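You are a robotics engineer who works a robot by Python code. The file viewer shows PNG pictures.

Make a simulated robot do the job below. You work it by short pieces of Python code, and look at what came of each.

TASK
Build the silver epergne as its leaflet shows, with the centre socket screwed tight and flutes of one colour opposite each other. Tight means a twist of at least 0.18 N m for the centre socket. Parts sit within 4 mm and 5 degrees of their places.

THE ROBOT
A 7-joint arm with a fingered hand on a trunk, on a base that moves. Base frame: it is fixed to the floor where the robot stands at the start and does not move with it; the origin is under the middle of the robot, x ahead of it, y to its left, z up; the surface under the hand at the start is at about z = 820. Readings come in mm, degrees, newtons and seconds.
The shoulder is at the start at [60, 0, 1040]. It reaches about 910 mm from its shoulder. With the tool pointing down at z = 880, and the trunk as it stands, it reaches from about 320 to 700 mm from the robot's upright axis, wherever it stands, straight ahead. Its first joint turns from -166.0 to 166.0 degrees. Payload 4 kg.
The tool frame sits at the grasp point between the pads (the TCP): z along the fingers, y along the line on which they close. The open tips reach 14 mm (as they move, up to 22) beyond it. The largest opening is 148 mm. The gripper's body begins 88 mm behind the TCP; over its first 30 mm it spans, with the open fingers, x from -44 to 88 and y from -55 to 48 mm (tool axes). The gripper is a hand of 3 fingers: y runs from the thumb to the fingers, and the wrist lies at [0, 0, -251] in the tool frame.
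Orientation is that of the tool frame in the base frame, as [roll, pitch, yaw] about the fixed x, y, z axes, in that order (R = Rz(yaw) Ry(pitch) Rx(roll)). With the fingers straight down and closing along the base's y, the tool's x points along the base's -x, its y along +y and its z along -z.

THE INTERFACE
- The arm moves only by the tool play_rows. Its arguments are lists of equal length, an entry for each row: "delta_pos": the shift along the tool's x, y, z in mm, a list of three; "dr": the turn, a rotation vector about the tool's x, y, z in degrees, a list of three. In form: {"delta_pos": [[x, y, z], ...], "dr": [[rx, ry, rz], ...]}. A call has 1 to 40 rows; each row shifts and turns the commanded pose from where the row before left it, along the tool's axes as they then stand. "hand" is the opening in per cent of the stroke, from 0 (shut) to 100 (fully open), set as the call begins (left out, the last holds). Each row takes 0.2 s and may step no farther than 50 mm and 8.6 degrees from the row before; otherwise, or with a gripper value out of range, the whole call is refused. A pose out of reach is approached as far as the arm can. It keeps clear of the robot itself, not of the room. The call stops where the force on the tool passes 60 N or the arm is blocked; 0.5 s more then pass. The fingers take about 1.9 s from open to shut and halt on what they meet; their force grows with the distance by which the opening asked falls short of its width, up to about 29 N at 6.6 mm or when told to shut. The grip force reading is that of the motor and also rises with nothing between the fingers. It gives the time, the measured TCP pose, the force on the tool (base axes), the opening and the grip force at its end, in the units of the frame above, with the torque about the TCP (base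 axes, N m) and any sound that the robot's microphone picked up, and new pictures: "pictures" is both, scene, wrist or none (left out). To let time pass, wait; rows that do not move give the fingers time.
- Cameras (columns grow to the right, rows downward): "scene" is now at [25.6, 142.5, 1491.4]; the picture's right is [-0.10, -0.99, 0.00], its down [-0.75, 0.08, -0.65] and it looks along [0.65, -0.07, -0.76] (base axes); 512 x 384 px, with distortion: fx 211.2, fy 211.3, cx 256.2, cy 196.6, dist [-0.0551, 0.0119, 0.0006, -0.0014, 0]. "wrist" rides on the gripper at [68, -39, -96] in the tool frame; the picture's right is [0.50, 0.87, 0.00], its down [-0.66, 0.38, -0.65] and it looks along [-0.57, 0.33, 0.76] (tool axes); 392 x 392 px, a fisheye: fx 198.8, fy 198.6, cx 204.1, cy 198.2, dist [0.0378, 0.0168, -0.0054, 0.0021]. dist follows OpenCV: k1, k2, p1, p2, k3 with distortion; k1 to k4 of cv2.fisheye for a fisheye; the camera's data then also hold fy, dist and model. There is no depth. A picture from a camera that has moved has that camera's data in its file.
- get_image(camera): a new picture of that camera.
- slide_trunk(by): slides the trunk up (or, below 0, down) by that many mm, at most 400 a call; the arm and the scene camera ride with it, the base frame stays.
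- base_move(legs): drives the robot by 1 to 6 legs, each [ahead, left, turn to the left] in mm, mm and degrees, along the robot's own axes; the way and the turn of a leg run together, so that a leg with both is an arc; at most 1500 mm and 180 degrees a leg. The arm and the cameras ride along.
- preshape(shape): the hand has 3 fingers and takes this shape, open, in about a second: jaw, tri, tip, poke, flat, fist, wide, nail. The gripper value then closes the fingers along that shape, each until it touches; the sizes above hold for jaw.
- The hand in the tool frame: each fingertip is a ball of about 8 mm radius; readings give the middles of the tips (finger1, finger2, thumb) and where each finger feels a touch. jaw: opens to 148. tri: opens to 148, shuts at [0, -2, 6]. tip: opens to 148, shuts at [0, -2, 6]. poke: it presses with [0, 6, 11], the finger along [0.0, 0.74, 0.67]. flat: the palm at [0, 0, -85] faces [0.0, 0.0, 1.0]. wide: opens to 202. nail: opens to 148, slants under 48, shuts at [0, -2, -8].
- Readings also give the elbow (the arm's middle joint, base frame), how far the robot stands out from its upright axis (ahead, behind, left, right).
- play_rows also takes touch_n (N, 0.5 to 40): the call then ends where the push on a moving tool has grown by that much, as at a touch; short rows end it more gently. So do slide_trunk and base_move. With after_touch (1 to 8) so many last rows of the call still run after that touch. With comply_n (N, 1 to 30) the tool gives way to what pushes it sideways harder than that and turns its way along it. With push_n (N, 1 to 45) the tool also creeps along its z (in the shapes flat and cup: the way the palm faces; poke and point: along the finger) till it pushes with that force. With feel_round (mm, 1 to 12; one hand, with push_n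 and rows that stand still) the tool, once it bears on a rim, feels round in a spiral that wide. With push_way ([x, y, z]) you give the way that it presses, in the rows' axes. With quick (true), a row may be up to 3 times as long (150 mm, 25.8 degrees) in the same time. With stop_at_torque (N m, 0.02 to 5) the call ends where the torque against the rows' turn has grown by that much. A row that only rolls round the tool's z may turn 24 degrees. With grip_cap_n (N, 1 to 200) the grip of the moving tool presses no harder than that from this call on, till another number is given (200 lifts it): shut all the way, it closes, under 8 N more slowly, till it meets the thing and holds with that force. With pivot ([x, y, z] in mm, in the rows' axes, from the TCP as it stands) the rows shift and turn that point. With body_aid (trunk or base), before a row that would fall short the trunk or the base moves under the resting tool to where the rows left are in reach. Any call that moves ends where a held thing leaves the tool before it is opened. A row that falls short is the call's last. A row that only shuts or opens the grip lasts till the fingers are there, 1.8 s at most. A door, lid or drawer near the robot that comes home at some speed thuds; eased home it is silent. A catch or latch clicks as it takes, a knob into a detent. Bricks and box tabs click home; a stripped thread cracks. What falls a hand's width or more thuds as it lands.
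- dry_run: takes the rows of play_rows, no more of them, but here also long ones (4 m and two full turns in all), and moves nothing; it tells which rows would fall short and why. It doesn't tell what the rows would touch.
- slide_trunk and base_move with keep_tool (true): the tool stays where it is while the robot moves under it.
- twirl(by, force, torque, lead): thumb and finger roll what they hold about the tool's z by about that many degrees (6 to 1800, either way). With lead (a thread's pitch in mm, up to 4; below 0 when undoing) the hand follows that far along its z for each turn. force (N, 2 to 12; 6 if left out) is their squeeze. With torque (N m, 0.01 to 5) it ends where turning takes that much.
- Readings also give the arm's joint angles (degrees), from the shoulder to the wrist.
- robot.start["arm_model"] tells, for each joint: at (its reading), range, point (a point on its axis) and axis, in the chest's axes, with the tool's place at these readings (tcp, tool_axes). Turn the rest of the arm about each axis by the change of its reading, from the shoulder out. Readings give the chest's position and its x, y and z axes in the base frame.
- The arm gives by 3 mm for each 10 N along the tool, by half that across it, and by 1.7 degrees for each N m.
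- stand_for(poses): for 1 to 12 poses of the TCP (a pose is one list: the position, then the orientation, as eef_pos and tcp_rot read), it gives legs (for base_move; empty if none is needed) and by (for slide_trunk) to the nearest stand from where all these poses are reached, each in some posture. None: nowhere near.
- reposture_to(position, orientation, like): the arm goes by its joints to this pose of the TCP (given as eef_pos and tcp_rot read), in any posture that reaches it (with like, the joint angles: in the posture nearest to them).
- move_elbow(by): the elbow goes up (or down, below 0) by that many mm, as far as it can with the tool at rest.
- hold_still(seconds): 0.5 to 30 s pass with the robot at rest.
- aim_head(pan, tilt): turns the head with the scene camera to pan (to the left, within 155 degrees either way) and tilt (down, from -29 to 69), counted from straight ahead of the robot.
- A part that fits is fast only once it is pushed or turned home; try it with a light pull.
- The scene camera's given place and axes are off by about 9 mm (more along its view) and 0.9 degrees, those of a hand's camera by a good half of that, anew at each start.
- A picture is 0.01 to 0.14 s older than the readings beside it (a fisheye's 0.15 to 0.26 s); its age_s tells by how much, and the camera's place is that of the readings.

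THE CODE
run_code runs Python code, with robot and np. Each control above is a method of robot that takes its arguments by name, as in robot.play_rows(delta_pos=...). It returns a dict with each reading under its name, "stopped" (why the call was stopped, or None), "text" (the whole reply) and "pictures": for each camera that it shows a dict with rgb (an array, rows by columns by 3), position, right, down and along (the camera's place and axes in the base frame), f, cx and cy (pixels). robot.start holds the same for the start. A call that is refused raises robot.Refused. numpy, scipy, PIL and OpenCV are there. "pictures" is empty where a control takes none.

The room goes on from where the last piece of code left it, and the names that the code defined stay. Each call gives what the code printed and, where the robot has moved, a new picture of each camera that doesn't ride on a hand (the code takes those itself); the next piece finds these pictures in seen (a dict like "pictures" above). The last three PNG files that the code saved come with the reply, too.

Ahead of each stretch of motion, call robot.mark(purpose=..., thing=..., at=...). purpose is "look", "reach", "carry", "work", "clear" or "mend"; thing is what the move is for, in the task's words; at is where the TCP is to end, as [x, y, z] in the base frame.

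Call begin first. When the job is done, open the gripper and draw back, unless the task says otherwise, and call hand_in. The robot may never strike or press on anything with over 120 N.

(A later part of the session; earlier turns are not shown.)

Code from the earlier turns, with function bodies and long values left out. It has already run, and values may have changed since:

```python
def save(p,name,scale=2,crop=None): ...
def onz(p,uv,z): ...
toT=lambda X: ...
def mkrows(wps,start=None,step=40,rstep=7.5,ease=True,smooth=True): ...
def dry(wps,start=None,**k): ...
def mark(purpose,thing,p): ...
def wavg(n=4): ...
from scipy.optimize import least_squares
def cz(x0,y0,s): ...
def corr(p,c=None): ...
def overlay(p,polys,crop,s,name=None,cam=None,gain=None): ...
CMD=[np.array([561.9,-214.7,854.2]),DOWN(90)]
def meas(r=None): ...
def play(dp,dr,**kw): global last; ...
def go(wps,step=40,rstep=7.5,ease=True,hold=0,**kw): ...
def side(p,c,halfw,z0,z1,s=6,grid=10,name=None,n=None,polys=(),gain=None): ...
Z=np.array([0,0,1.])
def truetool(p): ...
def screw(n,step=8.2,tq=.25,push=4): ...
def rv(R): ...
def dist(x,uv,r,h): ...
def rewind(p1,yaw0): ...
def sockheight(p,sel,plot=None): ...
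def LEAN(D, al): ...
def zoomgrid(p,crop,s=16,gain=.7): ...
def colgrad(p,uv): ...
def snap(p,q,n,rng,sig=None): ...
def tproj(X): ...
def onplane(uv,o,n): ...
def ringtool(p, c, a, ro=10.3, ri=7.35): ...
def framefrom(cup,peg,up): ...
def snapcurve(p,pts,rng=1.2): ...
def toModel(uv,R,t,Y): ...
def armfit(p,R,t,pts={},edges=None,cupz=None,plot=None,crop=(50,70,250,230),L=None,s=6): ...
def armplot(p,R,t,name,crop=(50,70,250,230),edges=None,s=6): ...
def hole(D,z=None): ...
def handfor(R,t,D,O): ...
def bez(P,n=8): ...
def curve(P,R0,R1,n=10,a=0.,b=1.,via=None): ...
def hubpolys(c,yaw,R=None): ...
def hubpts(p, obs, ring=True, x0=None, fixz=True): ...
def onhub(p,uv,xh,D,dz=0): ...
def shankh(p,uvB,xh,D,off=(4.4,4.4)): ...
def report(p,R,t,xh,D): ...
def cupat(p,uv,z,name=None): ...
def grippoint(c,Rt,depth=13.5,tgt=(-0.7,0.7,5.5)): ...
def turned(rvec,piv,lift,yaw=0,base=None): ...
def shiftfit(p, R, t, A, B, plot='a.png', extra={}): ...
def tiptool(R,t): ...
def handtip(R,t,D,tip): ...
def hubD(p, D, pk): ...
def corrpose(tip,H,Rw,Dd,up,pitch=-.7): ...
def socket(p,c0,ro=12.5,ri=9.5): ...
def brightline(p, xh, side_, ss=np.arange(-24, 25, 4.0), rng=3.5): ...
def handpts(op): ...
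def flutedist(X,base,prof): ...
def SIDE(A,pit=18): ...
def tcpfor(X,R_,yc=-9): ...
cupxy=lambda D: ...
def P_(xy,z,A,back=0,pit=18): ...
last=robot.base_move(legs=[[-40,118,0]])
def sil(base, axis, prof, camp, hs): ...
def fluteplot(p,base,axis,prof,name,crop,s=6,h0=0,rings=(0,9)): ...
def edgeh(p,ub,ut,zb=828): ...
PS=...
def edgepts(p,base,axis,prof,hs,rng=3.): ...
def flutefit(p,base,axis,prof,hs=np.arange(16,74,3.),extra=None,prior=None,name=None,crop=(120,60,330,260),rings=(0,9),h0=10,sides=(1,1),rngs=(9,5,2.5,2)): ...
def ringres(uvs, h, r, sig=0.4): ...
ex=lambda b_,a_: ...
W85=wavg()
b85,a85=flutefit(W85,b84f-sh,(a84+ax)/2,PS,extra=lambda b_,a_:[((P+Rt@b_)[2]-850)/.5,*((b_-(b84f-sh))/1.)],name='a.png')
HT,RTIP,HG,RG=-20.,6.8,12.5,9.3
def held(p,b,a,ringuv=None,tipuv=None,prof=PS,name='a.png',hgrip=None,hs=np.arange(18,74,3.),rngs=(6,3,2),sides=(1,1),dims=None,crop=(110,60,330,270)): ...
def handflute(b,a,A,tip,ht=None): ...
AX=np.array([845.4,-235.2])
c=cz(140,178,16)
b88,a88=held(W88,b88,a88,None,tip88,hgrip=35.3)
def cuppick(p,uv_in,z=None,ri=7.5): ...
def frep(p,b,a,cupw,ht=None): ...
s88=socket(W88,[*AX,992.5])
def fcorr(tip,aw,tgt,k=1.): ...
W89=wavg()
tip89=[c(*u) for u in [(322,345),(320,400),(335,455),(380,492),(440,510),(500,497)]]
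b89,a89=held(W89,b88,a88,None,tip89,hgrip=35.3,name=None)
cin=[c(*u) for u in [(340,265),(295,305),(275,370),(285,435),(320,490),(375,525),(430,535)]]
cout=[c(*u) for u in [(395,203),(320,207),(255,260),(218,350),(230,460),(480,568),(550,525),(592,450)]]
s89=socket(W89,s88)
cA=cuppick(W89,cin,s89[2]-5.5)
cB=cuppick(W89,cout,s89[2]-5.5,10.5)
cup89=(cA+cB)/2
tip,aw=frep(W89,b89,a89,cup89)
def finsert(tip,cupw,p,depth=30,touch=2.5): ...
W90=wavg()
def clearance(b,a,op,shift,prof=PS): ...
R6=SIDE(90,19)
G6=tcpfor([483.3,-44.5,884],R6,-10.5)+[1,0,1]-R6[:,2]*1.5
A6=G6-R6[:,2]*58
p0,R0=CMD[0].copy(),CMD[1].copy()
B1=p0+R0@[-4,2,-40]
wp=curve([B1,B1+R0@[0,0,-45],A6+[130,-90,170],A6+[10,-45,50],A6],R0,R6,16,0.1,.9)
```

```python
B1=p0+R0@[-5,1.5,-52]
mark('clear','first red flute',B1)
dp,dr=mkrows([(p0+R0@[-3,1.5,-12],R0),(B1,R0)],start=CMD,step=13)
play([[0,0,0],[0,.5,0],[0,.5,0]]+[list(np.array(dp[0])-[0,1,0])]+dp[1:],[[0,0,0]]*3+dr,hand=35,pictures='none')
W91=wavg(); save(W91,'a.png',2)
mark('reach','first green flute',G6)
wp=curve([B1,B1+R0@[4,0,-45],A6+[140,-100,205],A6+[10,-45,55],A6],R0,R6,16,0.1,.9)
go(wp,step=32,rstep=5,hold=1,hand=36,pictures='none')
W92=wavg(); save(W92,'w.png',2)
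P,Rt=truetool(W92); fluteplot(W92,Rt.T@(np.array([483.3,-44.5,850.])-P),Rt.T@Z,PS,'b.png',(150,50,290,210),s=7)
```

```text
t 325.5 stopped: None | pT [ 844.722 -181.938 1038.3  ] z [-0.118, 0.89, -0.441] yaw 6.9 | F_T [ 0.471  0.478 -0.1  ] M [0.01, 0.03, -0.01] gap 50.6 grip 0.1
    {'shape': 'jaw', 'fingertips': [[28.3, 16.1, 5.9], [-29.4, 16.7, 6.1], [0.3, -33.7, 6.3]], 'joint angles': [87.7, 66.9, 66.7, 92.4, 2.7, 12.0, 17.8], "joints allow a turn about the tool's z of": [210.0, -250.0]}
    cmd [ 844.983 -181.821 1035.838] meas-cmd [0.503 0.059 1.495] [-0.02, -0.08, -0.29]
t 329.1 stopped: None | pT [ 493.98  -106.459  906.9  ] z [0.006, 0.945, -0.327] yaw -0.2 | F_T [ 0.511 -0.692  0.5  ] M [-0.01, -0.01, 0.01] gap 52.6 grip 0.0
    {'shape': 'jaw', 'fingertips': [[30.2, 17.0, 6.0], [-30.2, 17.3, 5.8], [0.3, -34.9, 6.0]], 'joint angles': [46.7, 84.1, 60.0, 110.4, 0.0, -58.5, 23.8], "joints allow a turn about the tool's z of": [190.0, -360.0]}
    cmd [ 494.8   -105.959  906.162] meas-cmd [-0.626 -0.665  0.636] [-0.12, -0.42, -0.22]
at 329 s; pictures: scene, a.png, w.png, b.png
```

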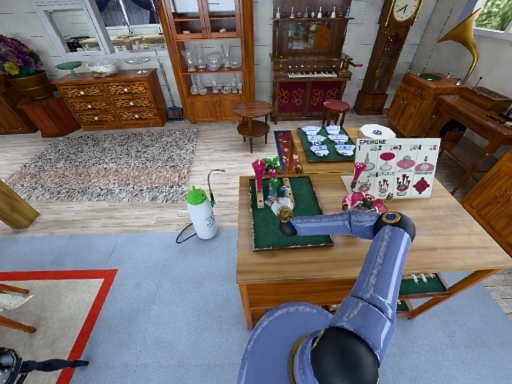

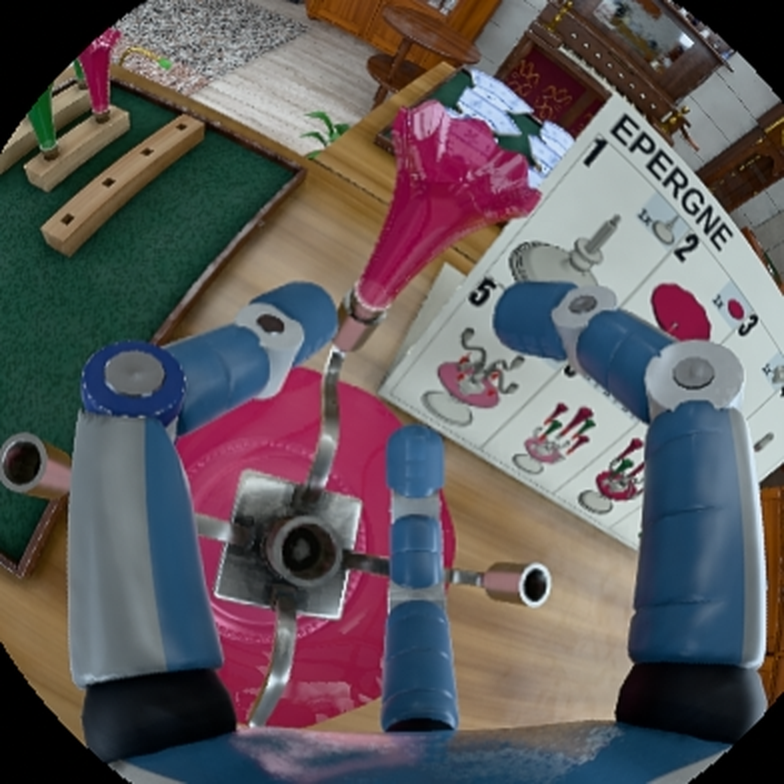

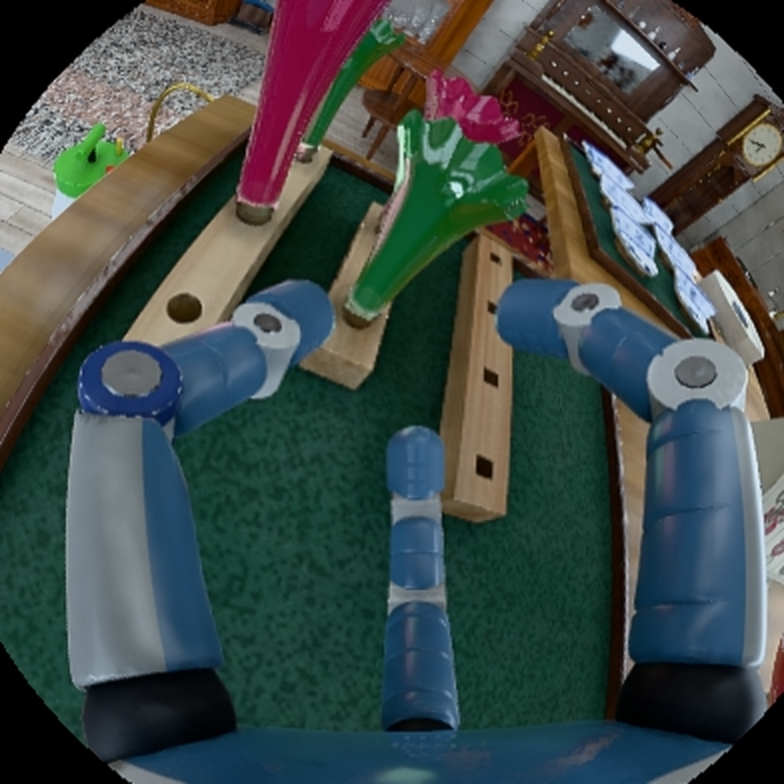

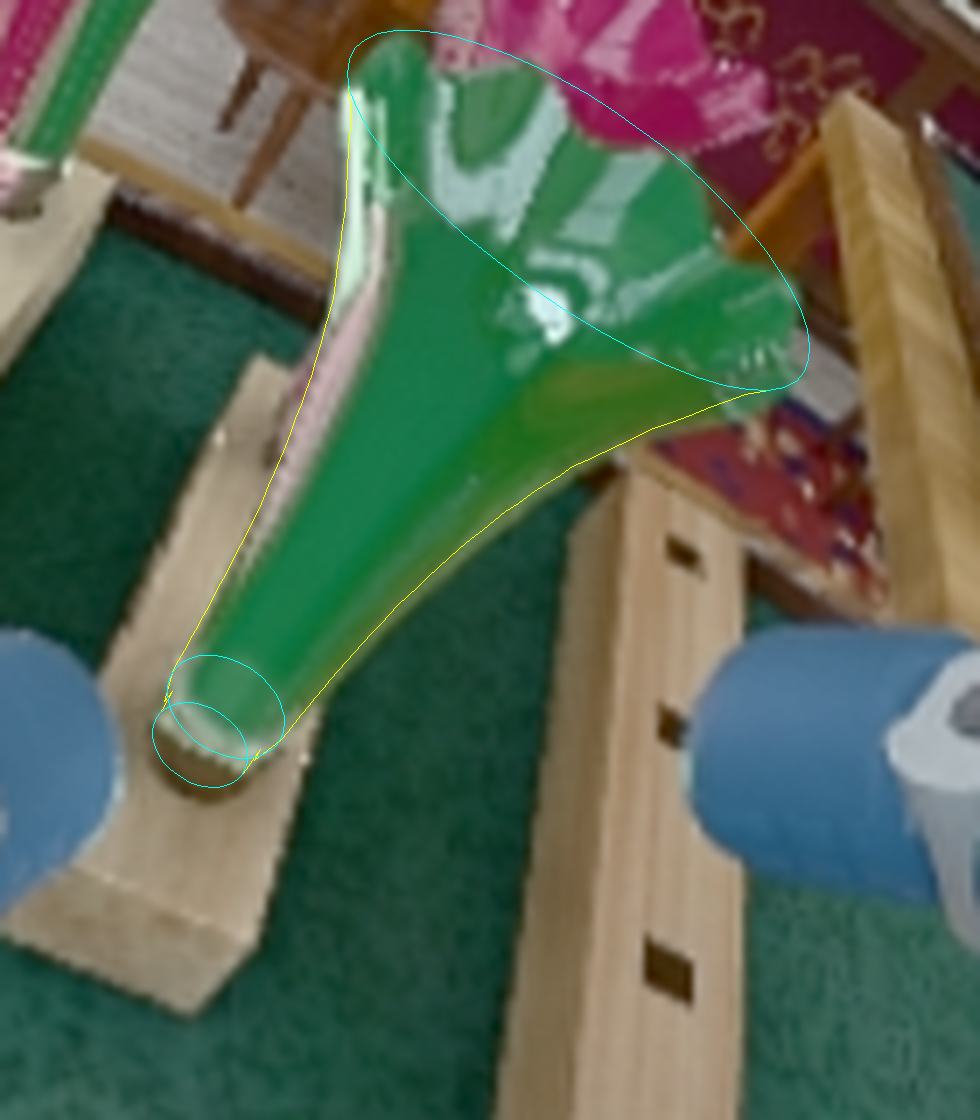

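```python
def rackhole(p,uvs,r=7.5,z=850):
    Q=toT(onz(corr(p),np.array(uvs),z))[:,:2]; o=least_squares(lambda x:np.linalg.norm(Q-x,axis=1)-r,Q.mean(0)+[0,3]); print('hole',o.x,np.round(o.fun,1)); return np.r_[o.x,z]
a=cz(150,50,7)
h6=rackhole(W92,[a(*u) for u in [(153,735),(157,765),(180,790),(210,802),(240,793),(252,772)]])
P,Rt=truetool(W92); b0=Rt.T@(h6-P)
b92,a92=flutefit(W92,b0,Rt.T@Z,PS,extra=lambda b_,a_:np.r_[(b_-b0)/.4,np.degrees(Rt@a_)[:2]/1.],rngs=(3,2)); print(np.degrees(Rt@a92)[:2])
def gripmove(b,a,h=33,tgt=(0,-10.5,7.4)): return b+h*a-np.array(tgt)
dl=gripmove(b92,a92); print(dl); G6=CMD[0]+CMD[1]@dl
go([(G6-R6[:,2]*32,R6),(G6,R6)],step=11,touch_n=3,pictures='none')
W93=wavg(); P,Rt=truetool(W93); b0=b92-dl
b93,a93=flutefit(W93,b0,a92,PS,extra=lambda b_,a_:np.r_[((P+Rt@b_)[2]-850)/.7,(b_-b0)/1.2],name='a.png',rngs=(5,3,2)); print(np.degrees(Rt@a93)[:2],gripmove(b93,a93,tgt=(0,-9.2,7.4)))
```

```text
hole [483.997 -46.133] [-0.2 -0.1 -0.   0.1 -0.2 -0.1]
base [-30.974 -11.616  75.173] axis [ 0.942 -0.    -0.334] at tips [  0.    -11.628  64.183] rms 0.73
[-0.372 -0.342]
[ 0.126 -1.128 56.738]
t 331.8 stopped: None | pT [494.125 -50.673 887.5  ] z [0.006, 0.944, -0.329] yaw -0.2 | F_T [-0.856  0.278  0.   ] M [-0.02, -0.02, -0.05] gap 52.6 grip 0.1
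    {'shape': 'jaw', 'fingertips': [[30.2, 17.0, 6.0], [-30.2, 17.3, 5.8], [0.3, -34.9, 6.0]], 'joint angles': [40.8, 87.1, 59.4, 96.2, 0.1, -50.9, 24.1], "joints allow a turn about the tool's z of": [190.0, -360.0]}
    cmd [493.672 -52.271 887.809] meas-cmd [0.454 1.415 0.268] [-0.15, -0.43, -0.21]
base [-31.926 -13.434  17.769] axis [ 0.954  0.044 -0.295] at tips [  0.    -11.959   7.892] rms 0.96
[2.221 1.938] [-0.431 -2.779  0.625]
at 332 s; pictures: scene, a.png
```

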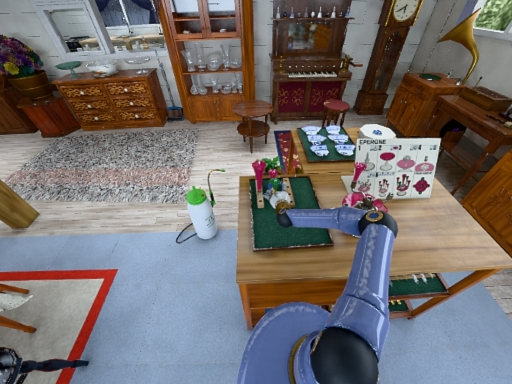

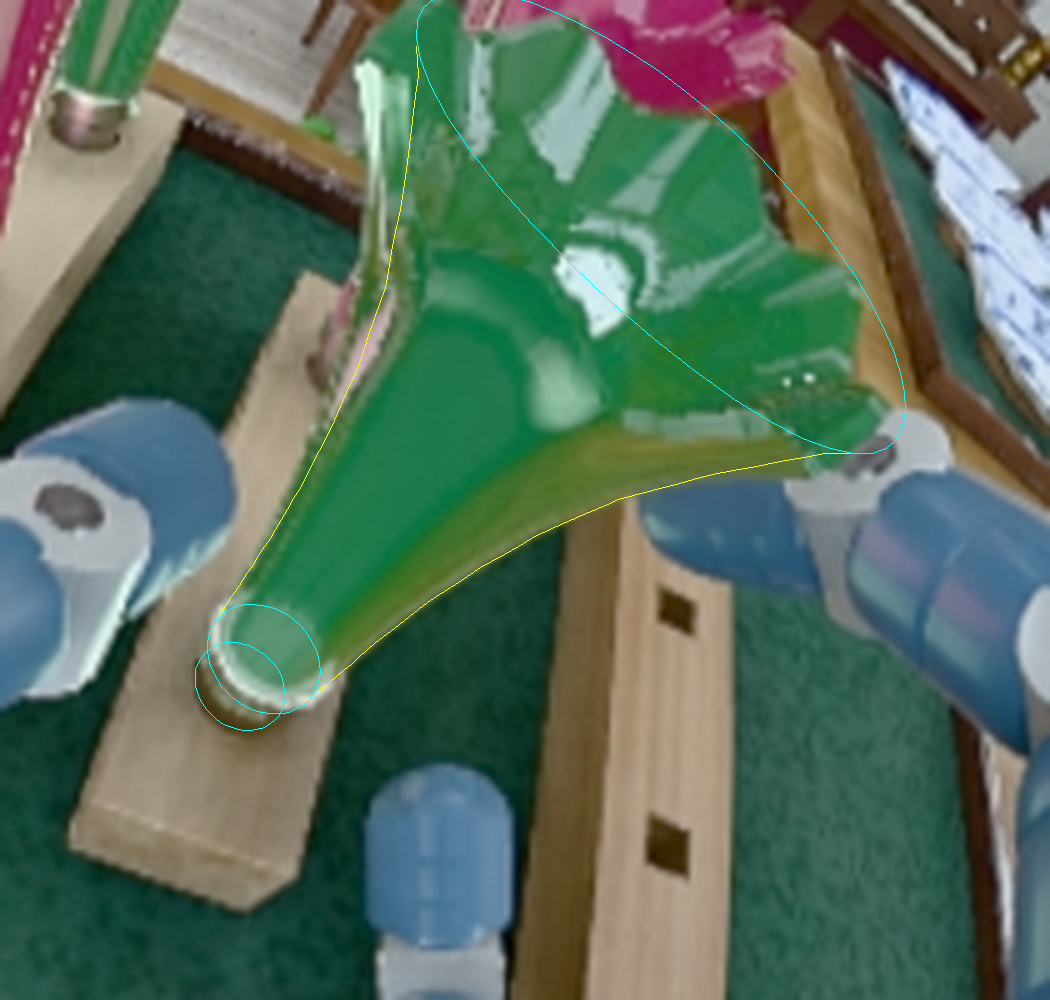

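```python
a=cz(120,60,5)
ring=[a(*u) for u in [(212,620),(213,650),(228,680),(255,703),(285,712),(310,705),(328,685)]]
def standing(p,b0,a0,ring=None,prof=PS,dims=None,hs=np.arange(16,74,3.),**k):
    P,Rt=truetool(p); HT_,RT_,HG_,RG_=dims or (HT,RTIP,HG,RG)
    ex=lambda b_,a_:np.r_[((P+Rt@b_)[2]-850)/.7,(b_-b0)/1.5,np.degrees(Rt@a_)[:2]/.4,[] if ring is None else ringres(ring,HG_,RG_,.3)(b_,a_)]
    b_,a_=flutefit(p,b0,Rt.T@Z,prof,hs=hs,extra=ex,name='a.png',rngs=(4,2.5,2),rings=(0,HG_),**k); print('lean',np.degrees(Rt@a_)[:2]); return b_,a_
b93,a93=standing(W93,b0,a92,ring); print(gripmove(b93,a93,tgt=(0,-9.2,7.4)))
a_=cz(120,60,5); print('check on the first flute, just before its good grip:'); standing(W85,b85,a85,[a_(*u) for u in [(243,635),(246,665),(262,690),(290,711),(320,717),(345,708)]]); fluteplot(W93,b93,a93,PS,'a.png',(120,60,330,260),s=5,h0=10,rings=(0,HG))
```

```text
base [-31.939 -13.324  17.798] axis [ 0.953  0.039 -0.3  ] at tips [  0.    -12.023   7.752] rms 1.22
lean [1.917 1.669]
[-0.483 -2.843  0.504]
check on the first flute, just before its good grip:
base [-30.433  -8.263  18.407] axis [ 0.932 -0.012 -0.362] at tips [ 0.   -8.66  6.59] rms 0.85
lean [-0.576 -1.358]
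at 332 s; pictures: a.png
```

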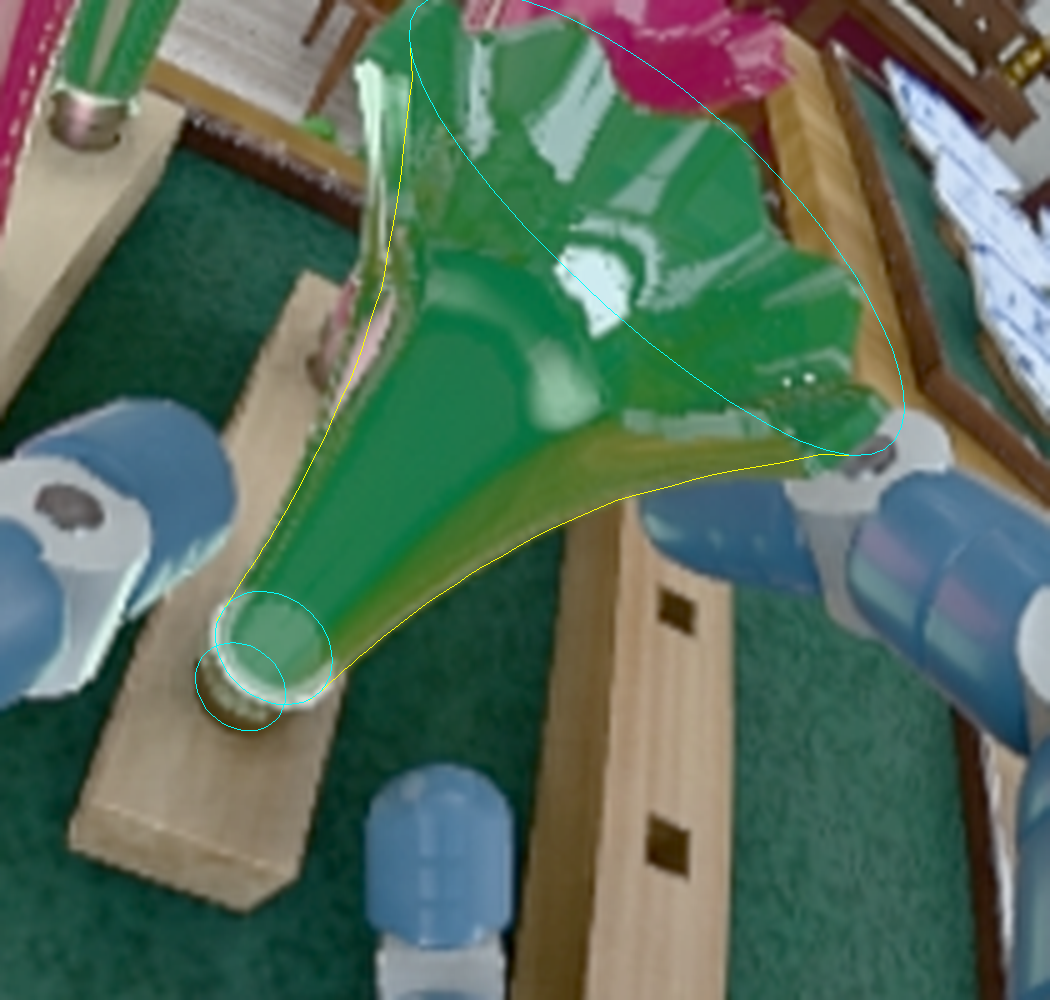

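```python
b93,a93=standing(W93,b0,a92,ring,sides=(0,1),hs=np.arange(16,60,3.)); print(gripmove(b93,a93,tgt=(0,-9.2,7.4)))
Q=[a(*u) for u in [(197,668),(202,700),(224,725),(250,732),(273,725)]]; P,Rt=truetool(W93); hb=Rt.T@(rackhole(W93,Q)-P); print(hb,gripmove(hb,Rt.T@Z,tgt=(0,-9.2,7.4)))
Q=[a(*u) for u in [(214,680),(219,712),(243,738),(272,747),(296,738)]]; P,Rt=truetool(W85); hb=Rt.T@(rackhole(W85,Q)-P); print('first flute',hb,hb+34.5*Rt.T@Z)
```

```text
base [-31.856 -12.629  18.269] axis [ 0.944  0.008 -0.329] at tips [  0.    -12.359   7.154] rms 0.56
lean [ 0.147 -0.099]
[-0.699 -3.165 -0.002]
hole [480.99  -44.218] [-0.1 -0.1  0.2  0.1 -0.2]
[-31.85  -12.885  18.476] [-0.674 -3.506  0.258]
hole [413.307 -80.01 ] [ 0.2 -0.1 -0.1  0.1  0.1]
first flute [-32.705  -9.576  18.036] [-0.257 -9.65   6.315]
at 332 s; pictures: a.png
```

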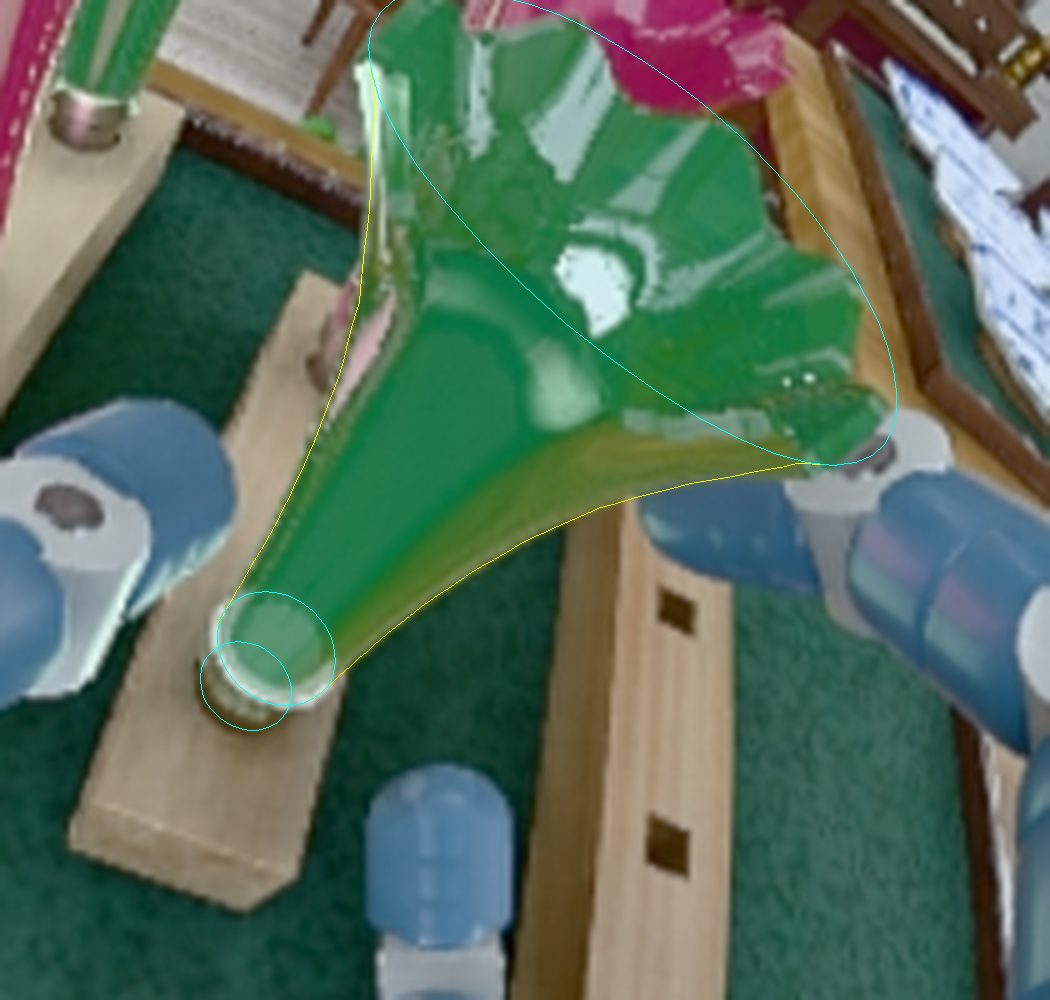

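```python
sh=np.array([0,-2.8,0.])
play([list(sh/2)]*2+[[0,0,0]]*10,[[0,0,0]]*12,hand=0,grip_cap_n=9,pictures='none')
W94=wavg(); P,Rt=truetool(W94)
b94,a94=flutefit(W94,b93-sh,a93+[0,.01,-.02],PS,extra=lambda b_,a_:[((P+Rt@b_)[2]-850)/.5,*((b_-(b93-sh))/1.)],name='a.png',rngs=(5,3,2)); print('world axis',np.degrees(np.arcsin((Rt@a94)[:2])))
```

```text
t 334.7 stopped: None | pT [491.189 -51.296 886.1  ] z [0.006, 0.945, -0.327] yaw -0.2 | F_T [-0.663 -0.1    0.6  ] M [-0.0, 0.03, 0.02] gap 19.7 grip 8.5
    {'mean force': [0.11, -0.02, 0.08], 'shape': 'jaw', 'fingertips': [[5.4, 5.8, 4.5], [-8.0, 4.7, 3.9], [0.0, -25.9, 6.0]], 'touch': [[4.1, 1.7, 5.1], [-4.5, 2.3, 6.2], [0.0, -19.9, 5.9]], 'joint angles': [40.5, 87.2, 59.4, 96.2, 0.2, -51.2, 24.1], "joints allow a turn about the tool's z of": [190.0, -360.0]}
    cmd [490.872 -52.271 887.809] meas-cmd [ 0.512  0.945 -0.78 ] [-0.11, -0.41, -0.21]
base [-32.003 -10.935  18.421] axis [ 0.935  0.044 -0.351] at tips [ 0.    -9.412  6.406] rms 0.96
world axis [ 2.13  -1.519]
at 335 s; pictures: scene, a.png
```

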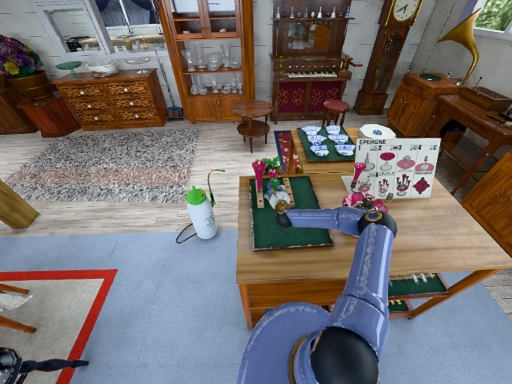

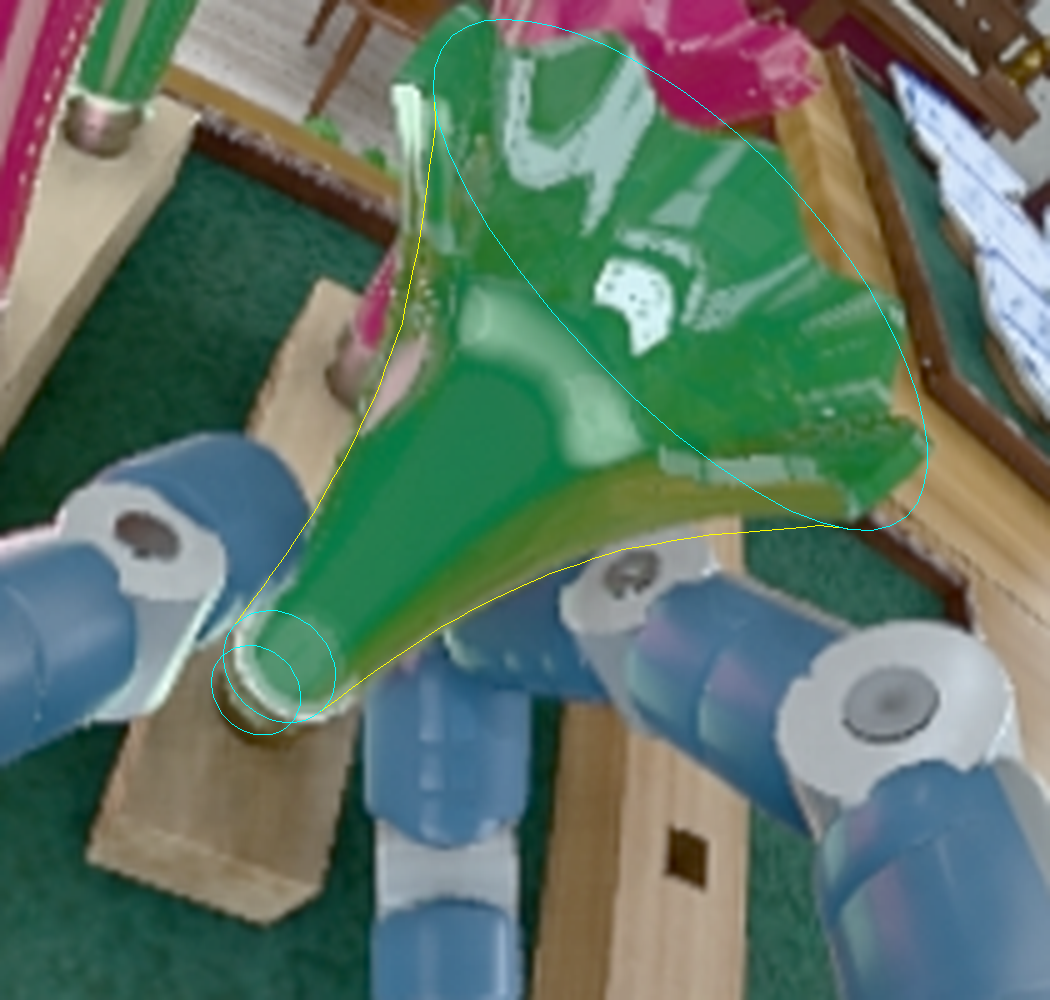

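```python
mark('carry','first green flute to the right cup',np.r_[cupxy(10.3),1015])
go([(CMD[0]+[0,0,38],None)],step=4.8,ease=False,touch_n=3.5,pictures='none')
W95=wavg(); b95,a95=held(W95,b94,np.array([.92,0,-.39]),hgrip=34); overlay(W95,[],(145,175,200,225),18,'b.png',gain=.6)
```

```text
t 336.8 stopped: None | pT [491.66  -50.818 923.7  ] z [0.006, 0.945, -0.327] yaw -0.2 | F_T [ 1.301 -0.528 -1.   ] M [-0.01, 0.01, -0.01] gap 20.0 grip 8.6
    {'shape': 'jaw', 'fingertips': [[5.9, 5.8, 5.9], [-8.0, 4.7, 3.9], [0.0, -25.9, 6.0]], 'touch': [[4.1, 0.5, 4.8], [-5.3, 1.9, 5.8], [0.3, -20.9, 5.6]], 'joint angles': [41.8, 82.8, 61.8, 99.1, 5.2, -50.9, 21.7], "joints allow a turn about the tool's z of": [190.0, -360.0]}
    cmd [490.872 -52.271 925.809] meas-cmd [ 1.335  1.313 -0.975] [-0.12, -0.41, -0.22]
base [-31.371  -7.673  20.491] axis [ 0.925 -0.021 -0.38 ] at tips [ 0.    -8.389  7.592] rms 1.01
h at tips 33.9
at 337 s; pictures: scene, a.png, b.png
```

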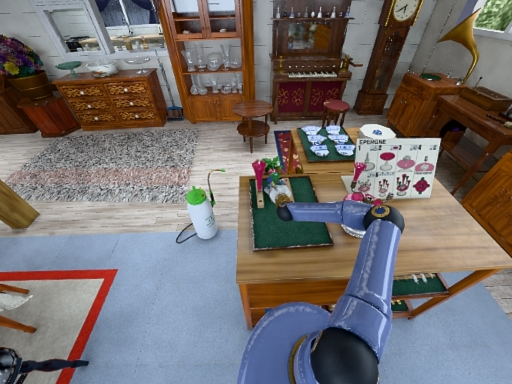

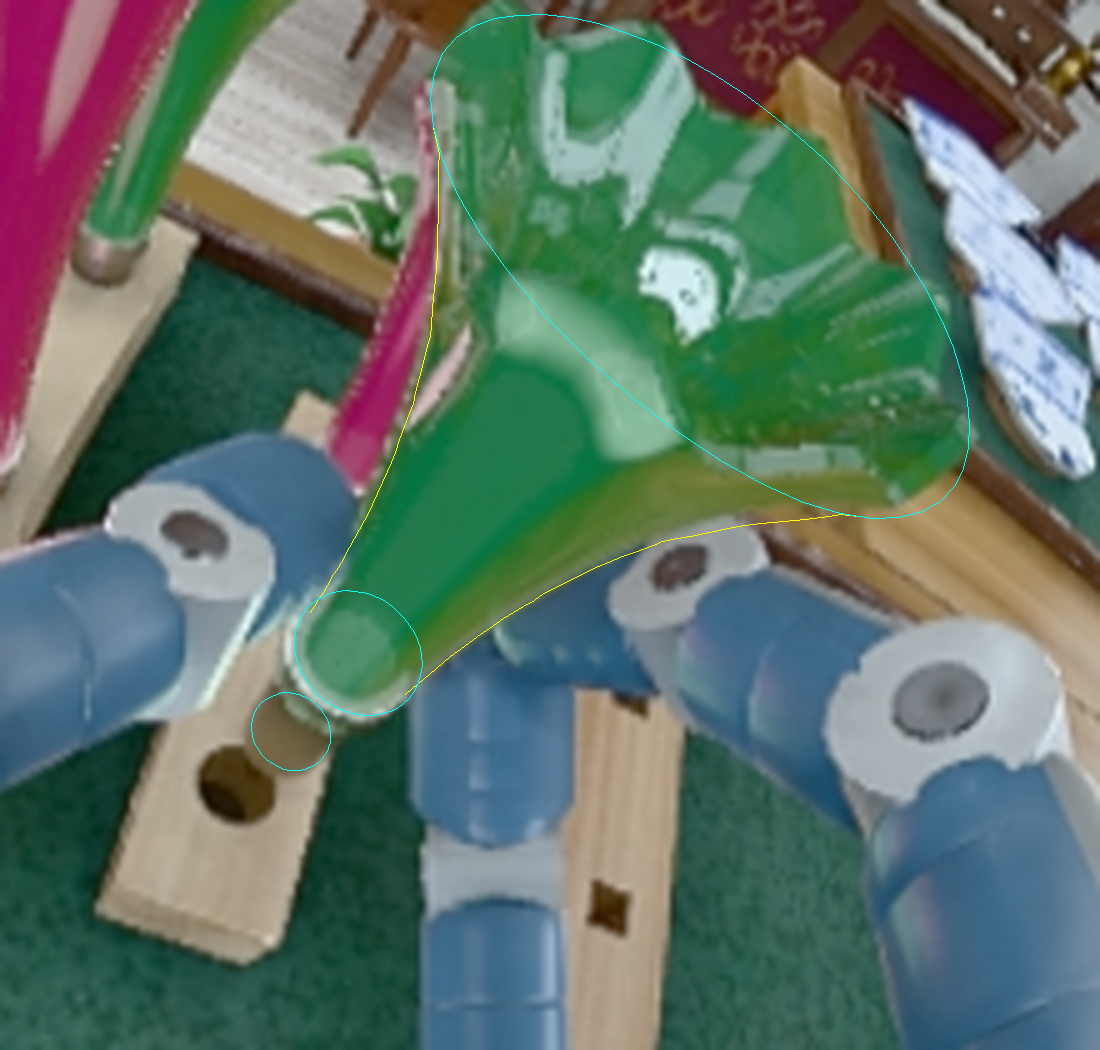

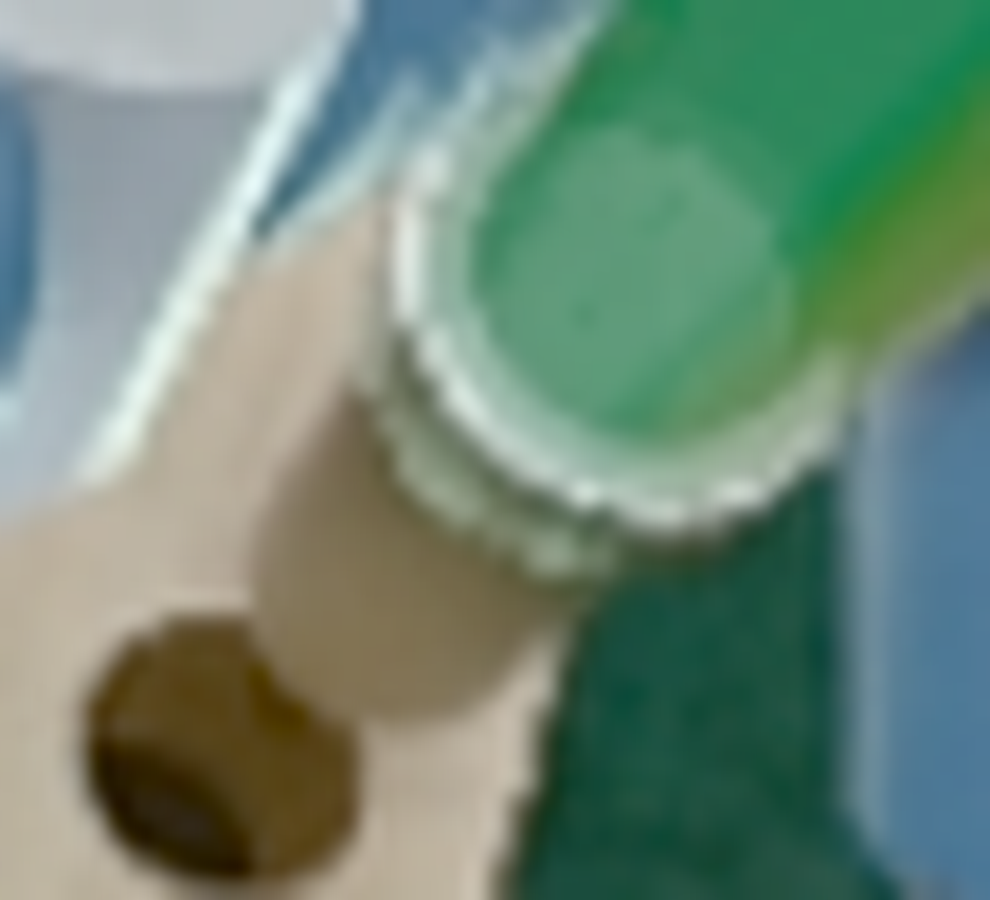

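```python
c=cz(145,175,18)
ring95=[c(*u) for u in [(392,215),(395,300),(425,375),(470,435),(540,490),(610,520),(690,528),(770,500),(835,440)]]
tip95=[c(*u) for u in [(250,560),(252,620),(285,680),(345,718),(420,726),(485,700)]]
b95,a95=held(W95,b95,a95,ring95,tip95,hgrip=34,rngs=(3,2,2))
cupR=np.r_[np.array(AX)+[106.4,19.6],987]
pE,RE=handflute(b95,a95,75,cupR+[0,0,10]); print(pE,RE)
wp=curve([CMD[0],CMD[0]+[5,-80,75],np.array([640,-290,1100.]),pE+[-60,-25,45],pE+[-5,-3,35],pE],CMD[1],RE,18,0.15,.9)
for p_,R_ in wp:
    tp=p_+R_@(b95+HT*a95); print(np.round(p_),np.round(tp),round(np.linalg.norm(tp[:2]-cup89[:2])))
d=dry(wp+[(pE-[0,0,38],RE),(pE-[0,0,38]-RE[:,2]*55,RE)],start=CMD)
```

```text
base [-31.972  -8.7    19.253] axis [ 0.93  -0.008 -0.367] at tips [-0.    -8.966  6.633] rms 0.86
h at tips 34.4
[ 958.881 -223.886 1053.739] [[ 0.102  0.966  0.238]
 [ 0.353 -0.259  0.899]
 [ 0.93  -0.008 -0.367]]
[496. -76. 947.] [488. -68. 891.] 344
[ 510. -103.  969.] [502. -94. 912.] 326
[ 532. -130.  990.] [ 523. -121.  934.] 303
[ 559. -155. 1010.] [ 551. -146.  953.] 275
[ 592. -178. 1028.] [ 584. -169.  971.] 244
[ 630. -197. 1044.] [ 622. -189.  987.] 212
[ 670. -213. 1057.] [ 662. -204. 1000.] 179
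[ 711. -225. 1067.] [ 703. -216. 1011.] 148
[ 753. -233. 1075.] [ 745. -225. 1019.] 122
[ 793. -238. 1081.] [ 785. -229. 1024.] 105
[ 830. -240. 1084.] [ 823. -231. 1027.] 99
[ 864. -240. 1085.] [ 856. -231. 1028.] 103
[ 893. -237. 1084.] [ 886. -229. 1027.] 113
[ 917. -234. 1081.] [ 910. -226. 1024.] 125
[ 935. -231. 1076.] [ 928. -223. 1020.] 136
[ 948. -228. 1070.] [ 941. -219. 1014.] 144
[ 956. -225. 1063.] [ 949. -217. 1006.] 149
[ 959. -224. 1054.] [ 952. -216.  997.] 151
19 rows: every row is in reach
fingertips at the last pose, as now bent (base frame): [[989.0, 39.0, 1040.0], [988.0, 32.0, 1028.0], [957.0, 36.0, 1035.0]]
at 337 s; pictures: scene, a.png
```

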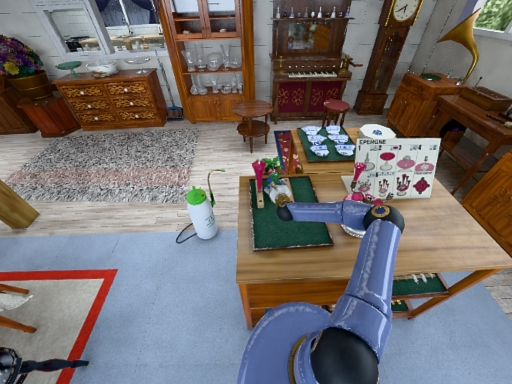

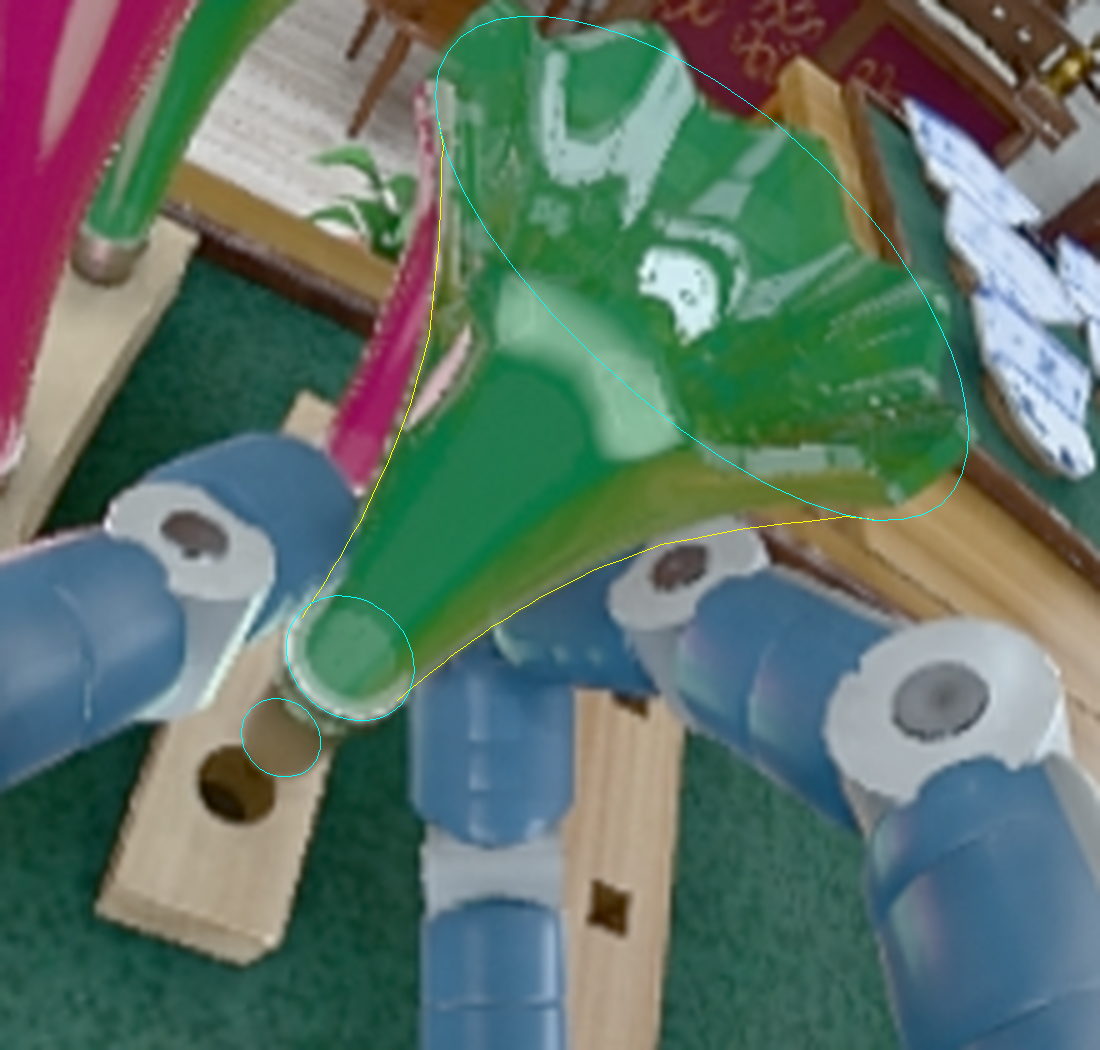

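```python
go(wp,step=26,rstep=5,hold=2,pictures='none'); print('elbow',toT(last['elbow']))
W96=wavg(); b96,a96=held(W96,b95,a95,hgrip=34.4); overlay(W96,[],(140,178,200,233),16,'b.png',gain=.6); save(W96,'w.png',2)
```

```text
t 342.3 stopped: None | pT [ 957.272 -223.87  1054.   ] z [0.243, 0.899, -0.365] yaw -15.3 | F_T [-0.604  0.407 -0.4  ] M [0.01, -0.0, -0.02] gap 20.0 grip 8.8
    {'mean force': [-0.31, 0.01, -0.54], 'shape': 'jaw', 'fingertips': [[5.9, 5.8, 5.9], [-8.2, 4.0, 3.8], [0.0, -25.9, 6.0]], 'touch': [[5.3, 1.2, 5.1], [-6.4, 0.4, 7.4], [0.2, -20.7, 5.7]], 'joint angles': [94.3, 65.9, 66.5, 95.8, 4.5, -6.6, 22.3], "joints allow a turn about the tool's z of": [250.0, -300.0]}
    cmd [ 958.881 -223.886 1053.739] meas-cmd [-1.711 -0.277 -0.   ] [0.08, -0.11, -0.29]
elbow [ 817.753 -740.965 1261.6  ]
base [-31.524 -10.313  19.619] axis [ 0.916  0.014 -0.4  ] at tips [ 0.    -9.817  5.847] rms 0.5
h at tips 34.4
at 342 s; pictures: scene, a.png, b.png, w.png
```

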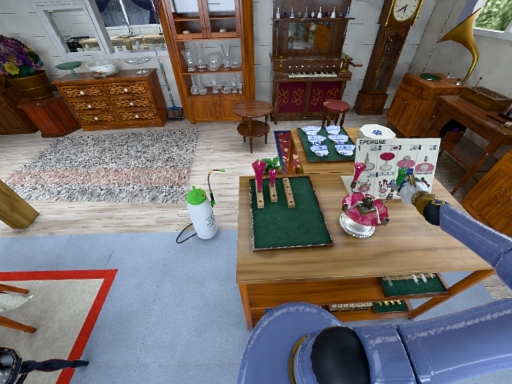

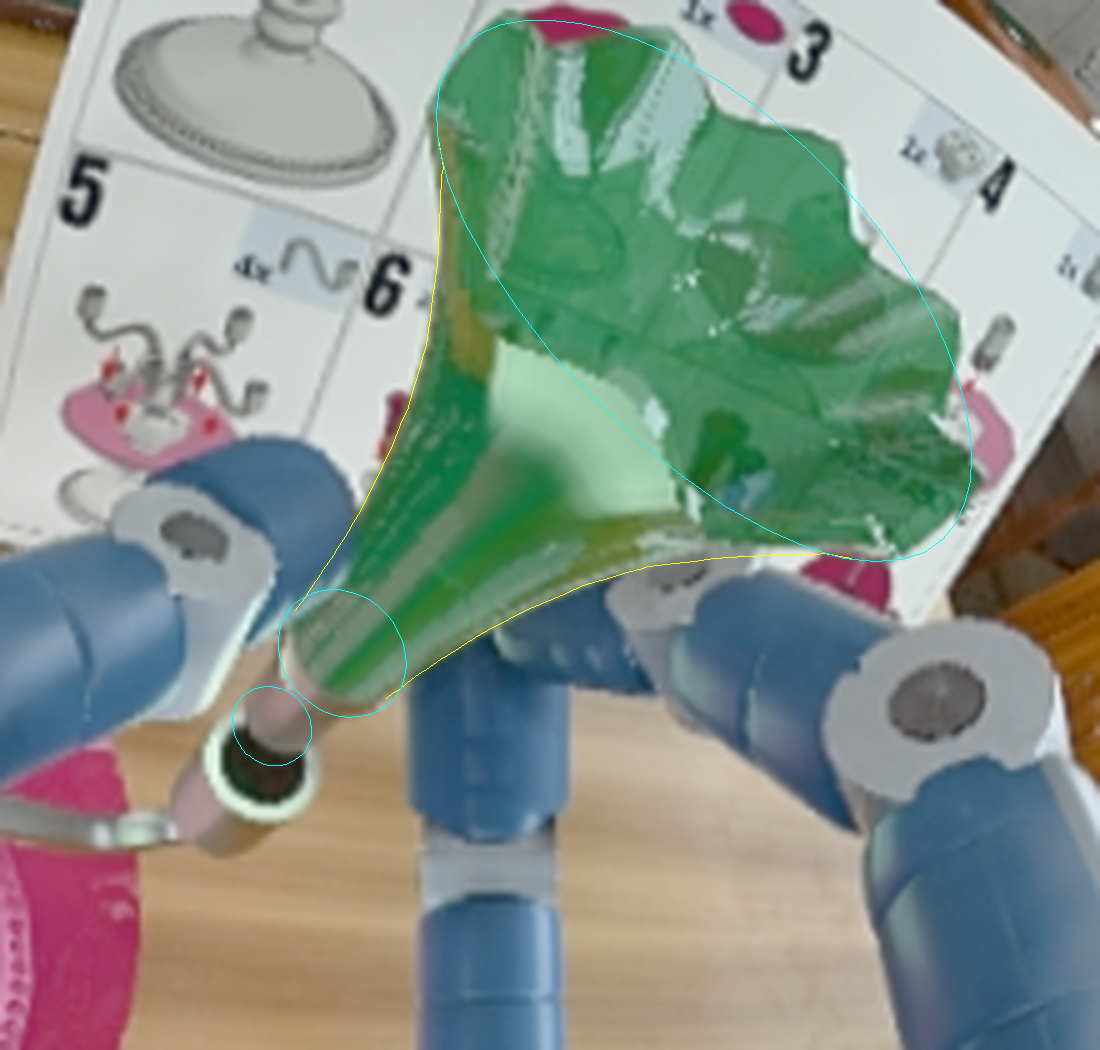

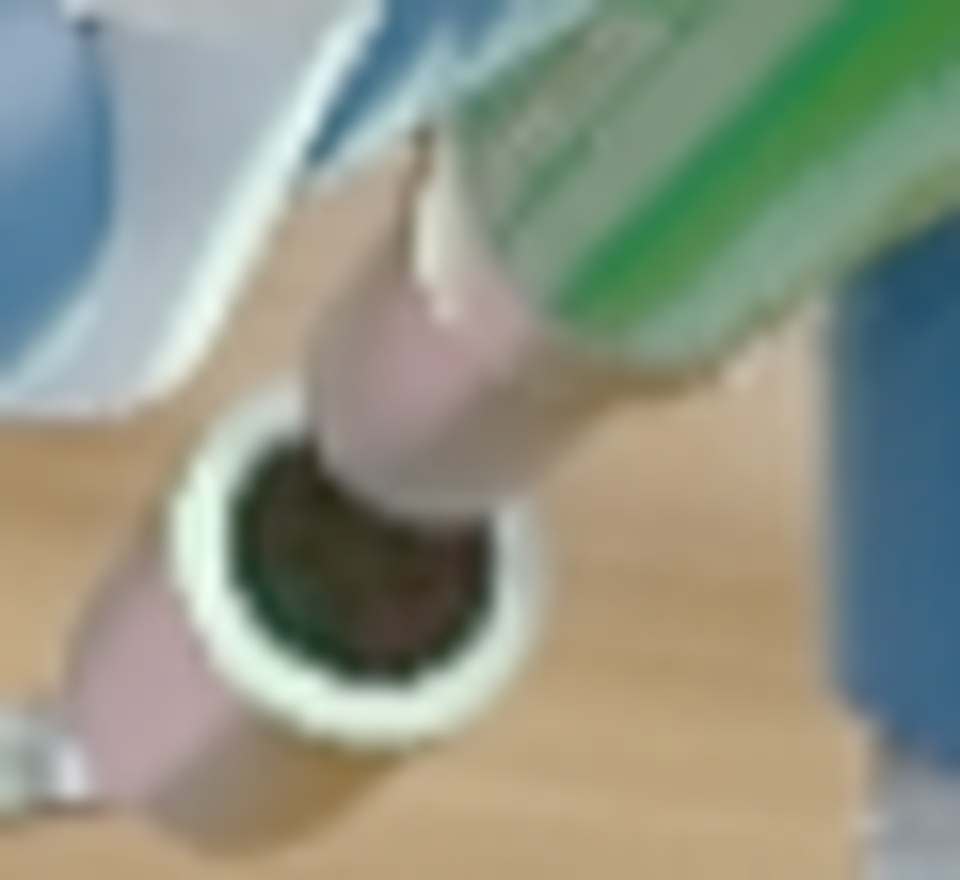

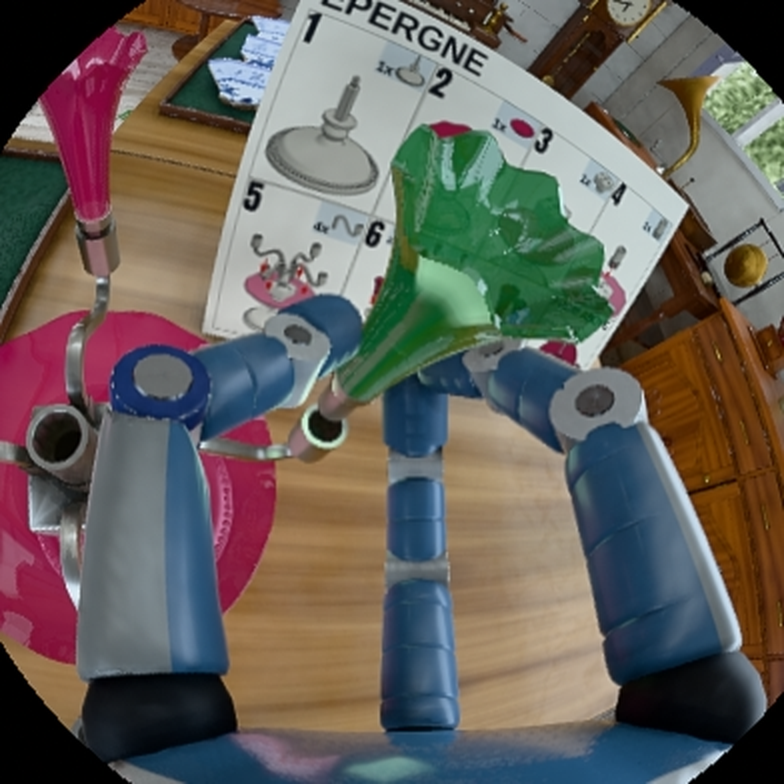

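```python
c=cz(140,178,16)
tip96=[c(*u) for u in [(303,345),(303,400),(320,460),(365,503),(430,521),(490,508),(535,475)]]
b96,a96=held(W96,b96,a96,None,tip96,hgrip=34.4,rngs=(3,2,2))
cin=[c(*u) for u in [(228,525),(245,470),(290,437),(238,590),(275,648),(335,683),(400,688),(460,655),(495,590),(492,525)]]
cout=[c(*u) for u in [(170,520),(195,440),(255,395),(185,610),(240,695),(330,742),(420,742),(500,690),(545,595)]]
s96=socket(W96,[*AX,992.5]); print('socket',s96,'free',cuppick(W96,cin),cuppick(W96,cout,None,10.5))
cup96=(cuppick(W96,cin,s96[2]-5.7)+cuppick(W96,cout,s96[2]-5.7,10.5))/2; print(cup96,np.hypot(*(cup96-s96)[:2]))
tip,aw=frep(W96,b96,a96,cup96)
side(W96,cup89[:2]+[0,2],45,945,1095,s=6,name='b.png',gain=.7);
```

```text
base [-28.97   -9.951  19.715] axis [ 0.901  0.002 -0.434] at tips [ 0.    -9.9    5.745] rms 0.78
h at tips 32.2
socket [ 846.555 -234.656  993.27 ] free [ 951.229 -218.501  987.508] [ 951.3   -218.311  986.456]
[ 951.121 -218.591  987.568] 105.79332454739334
tip - cup [ 0.314  5.097 10.617] lean (u,v) [-0.671 -4.33 ] ray per mm down [0.281 0.367]
at 342 s; pictures: a.png, b.png
```

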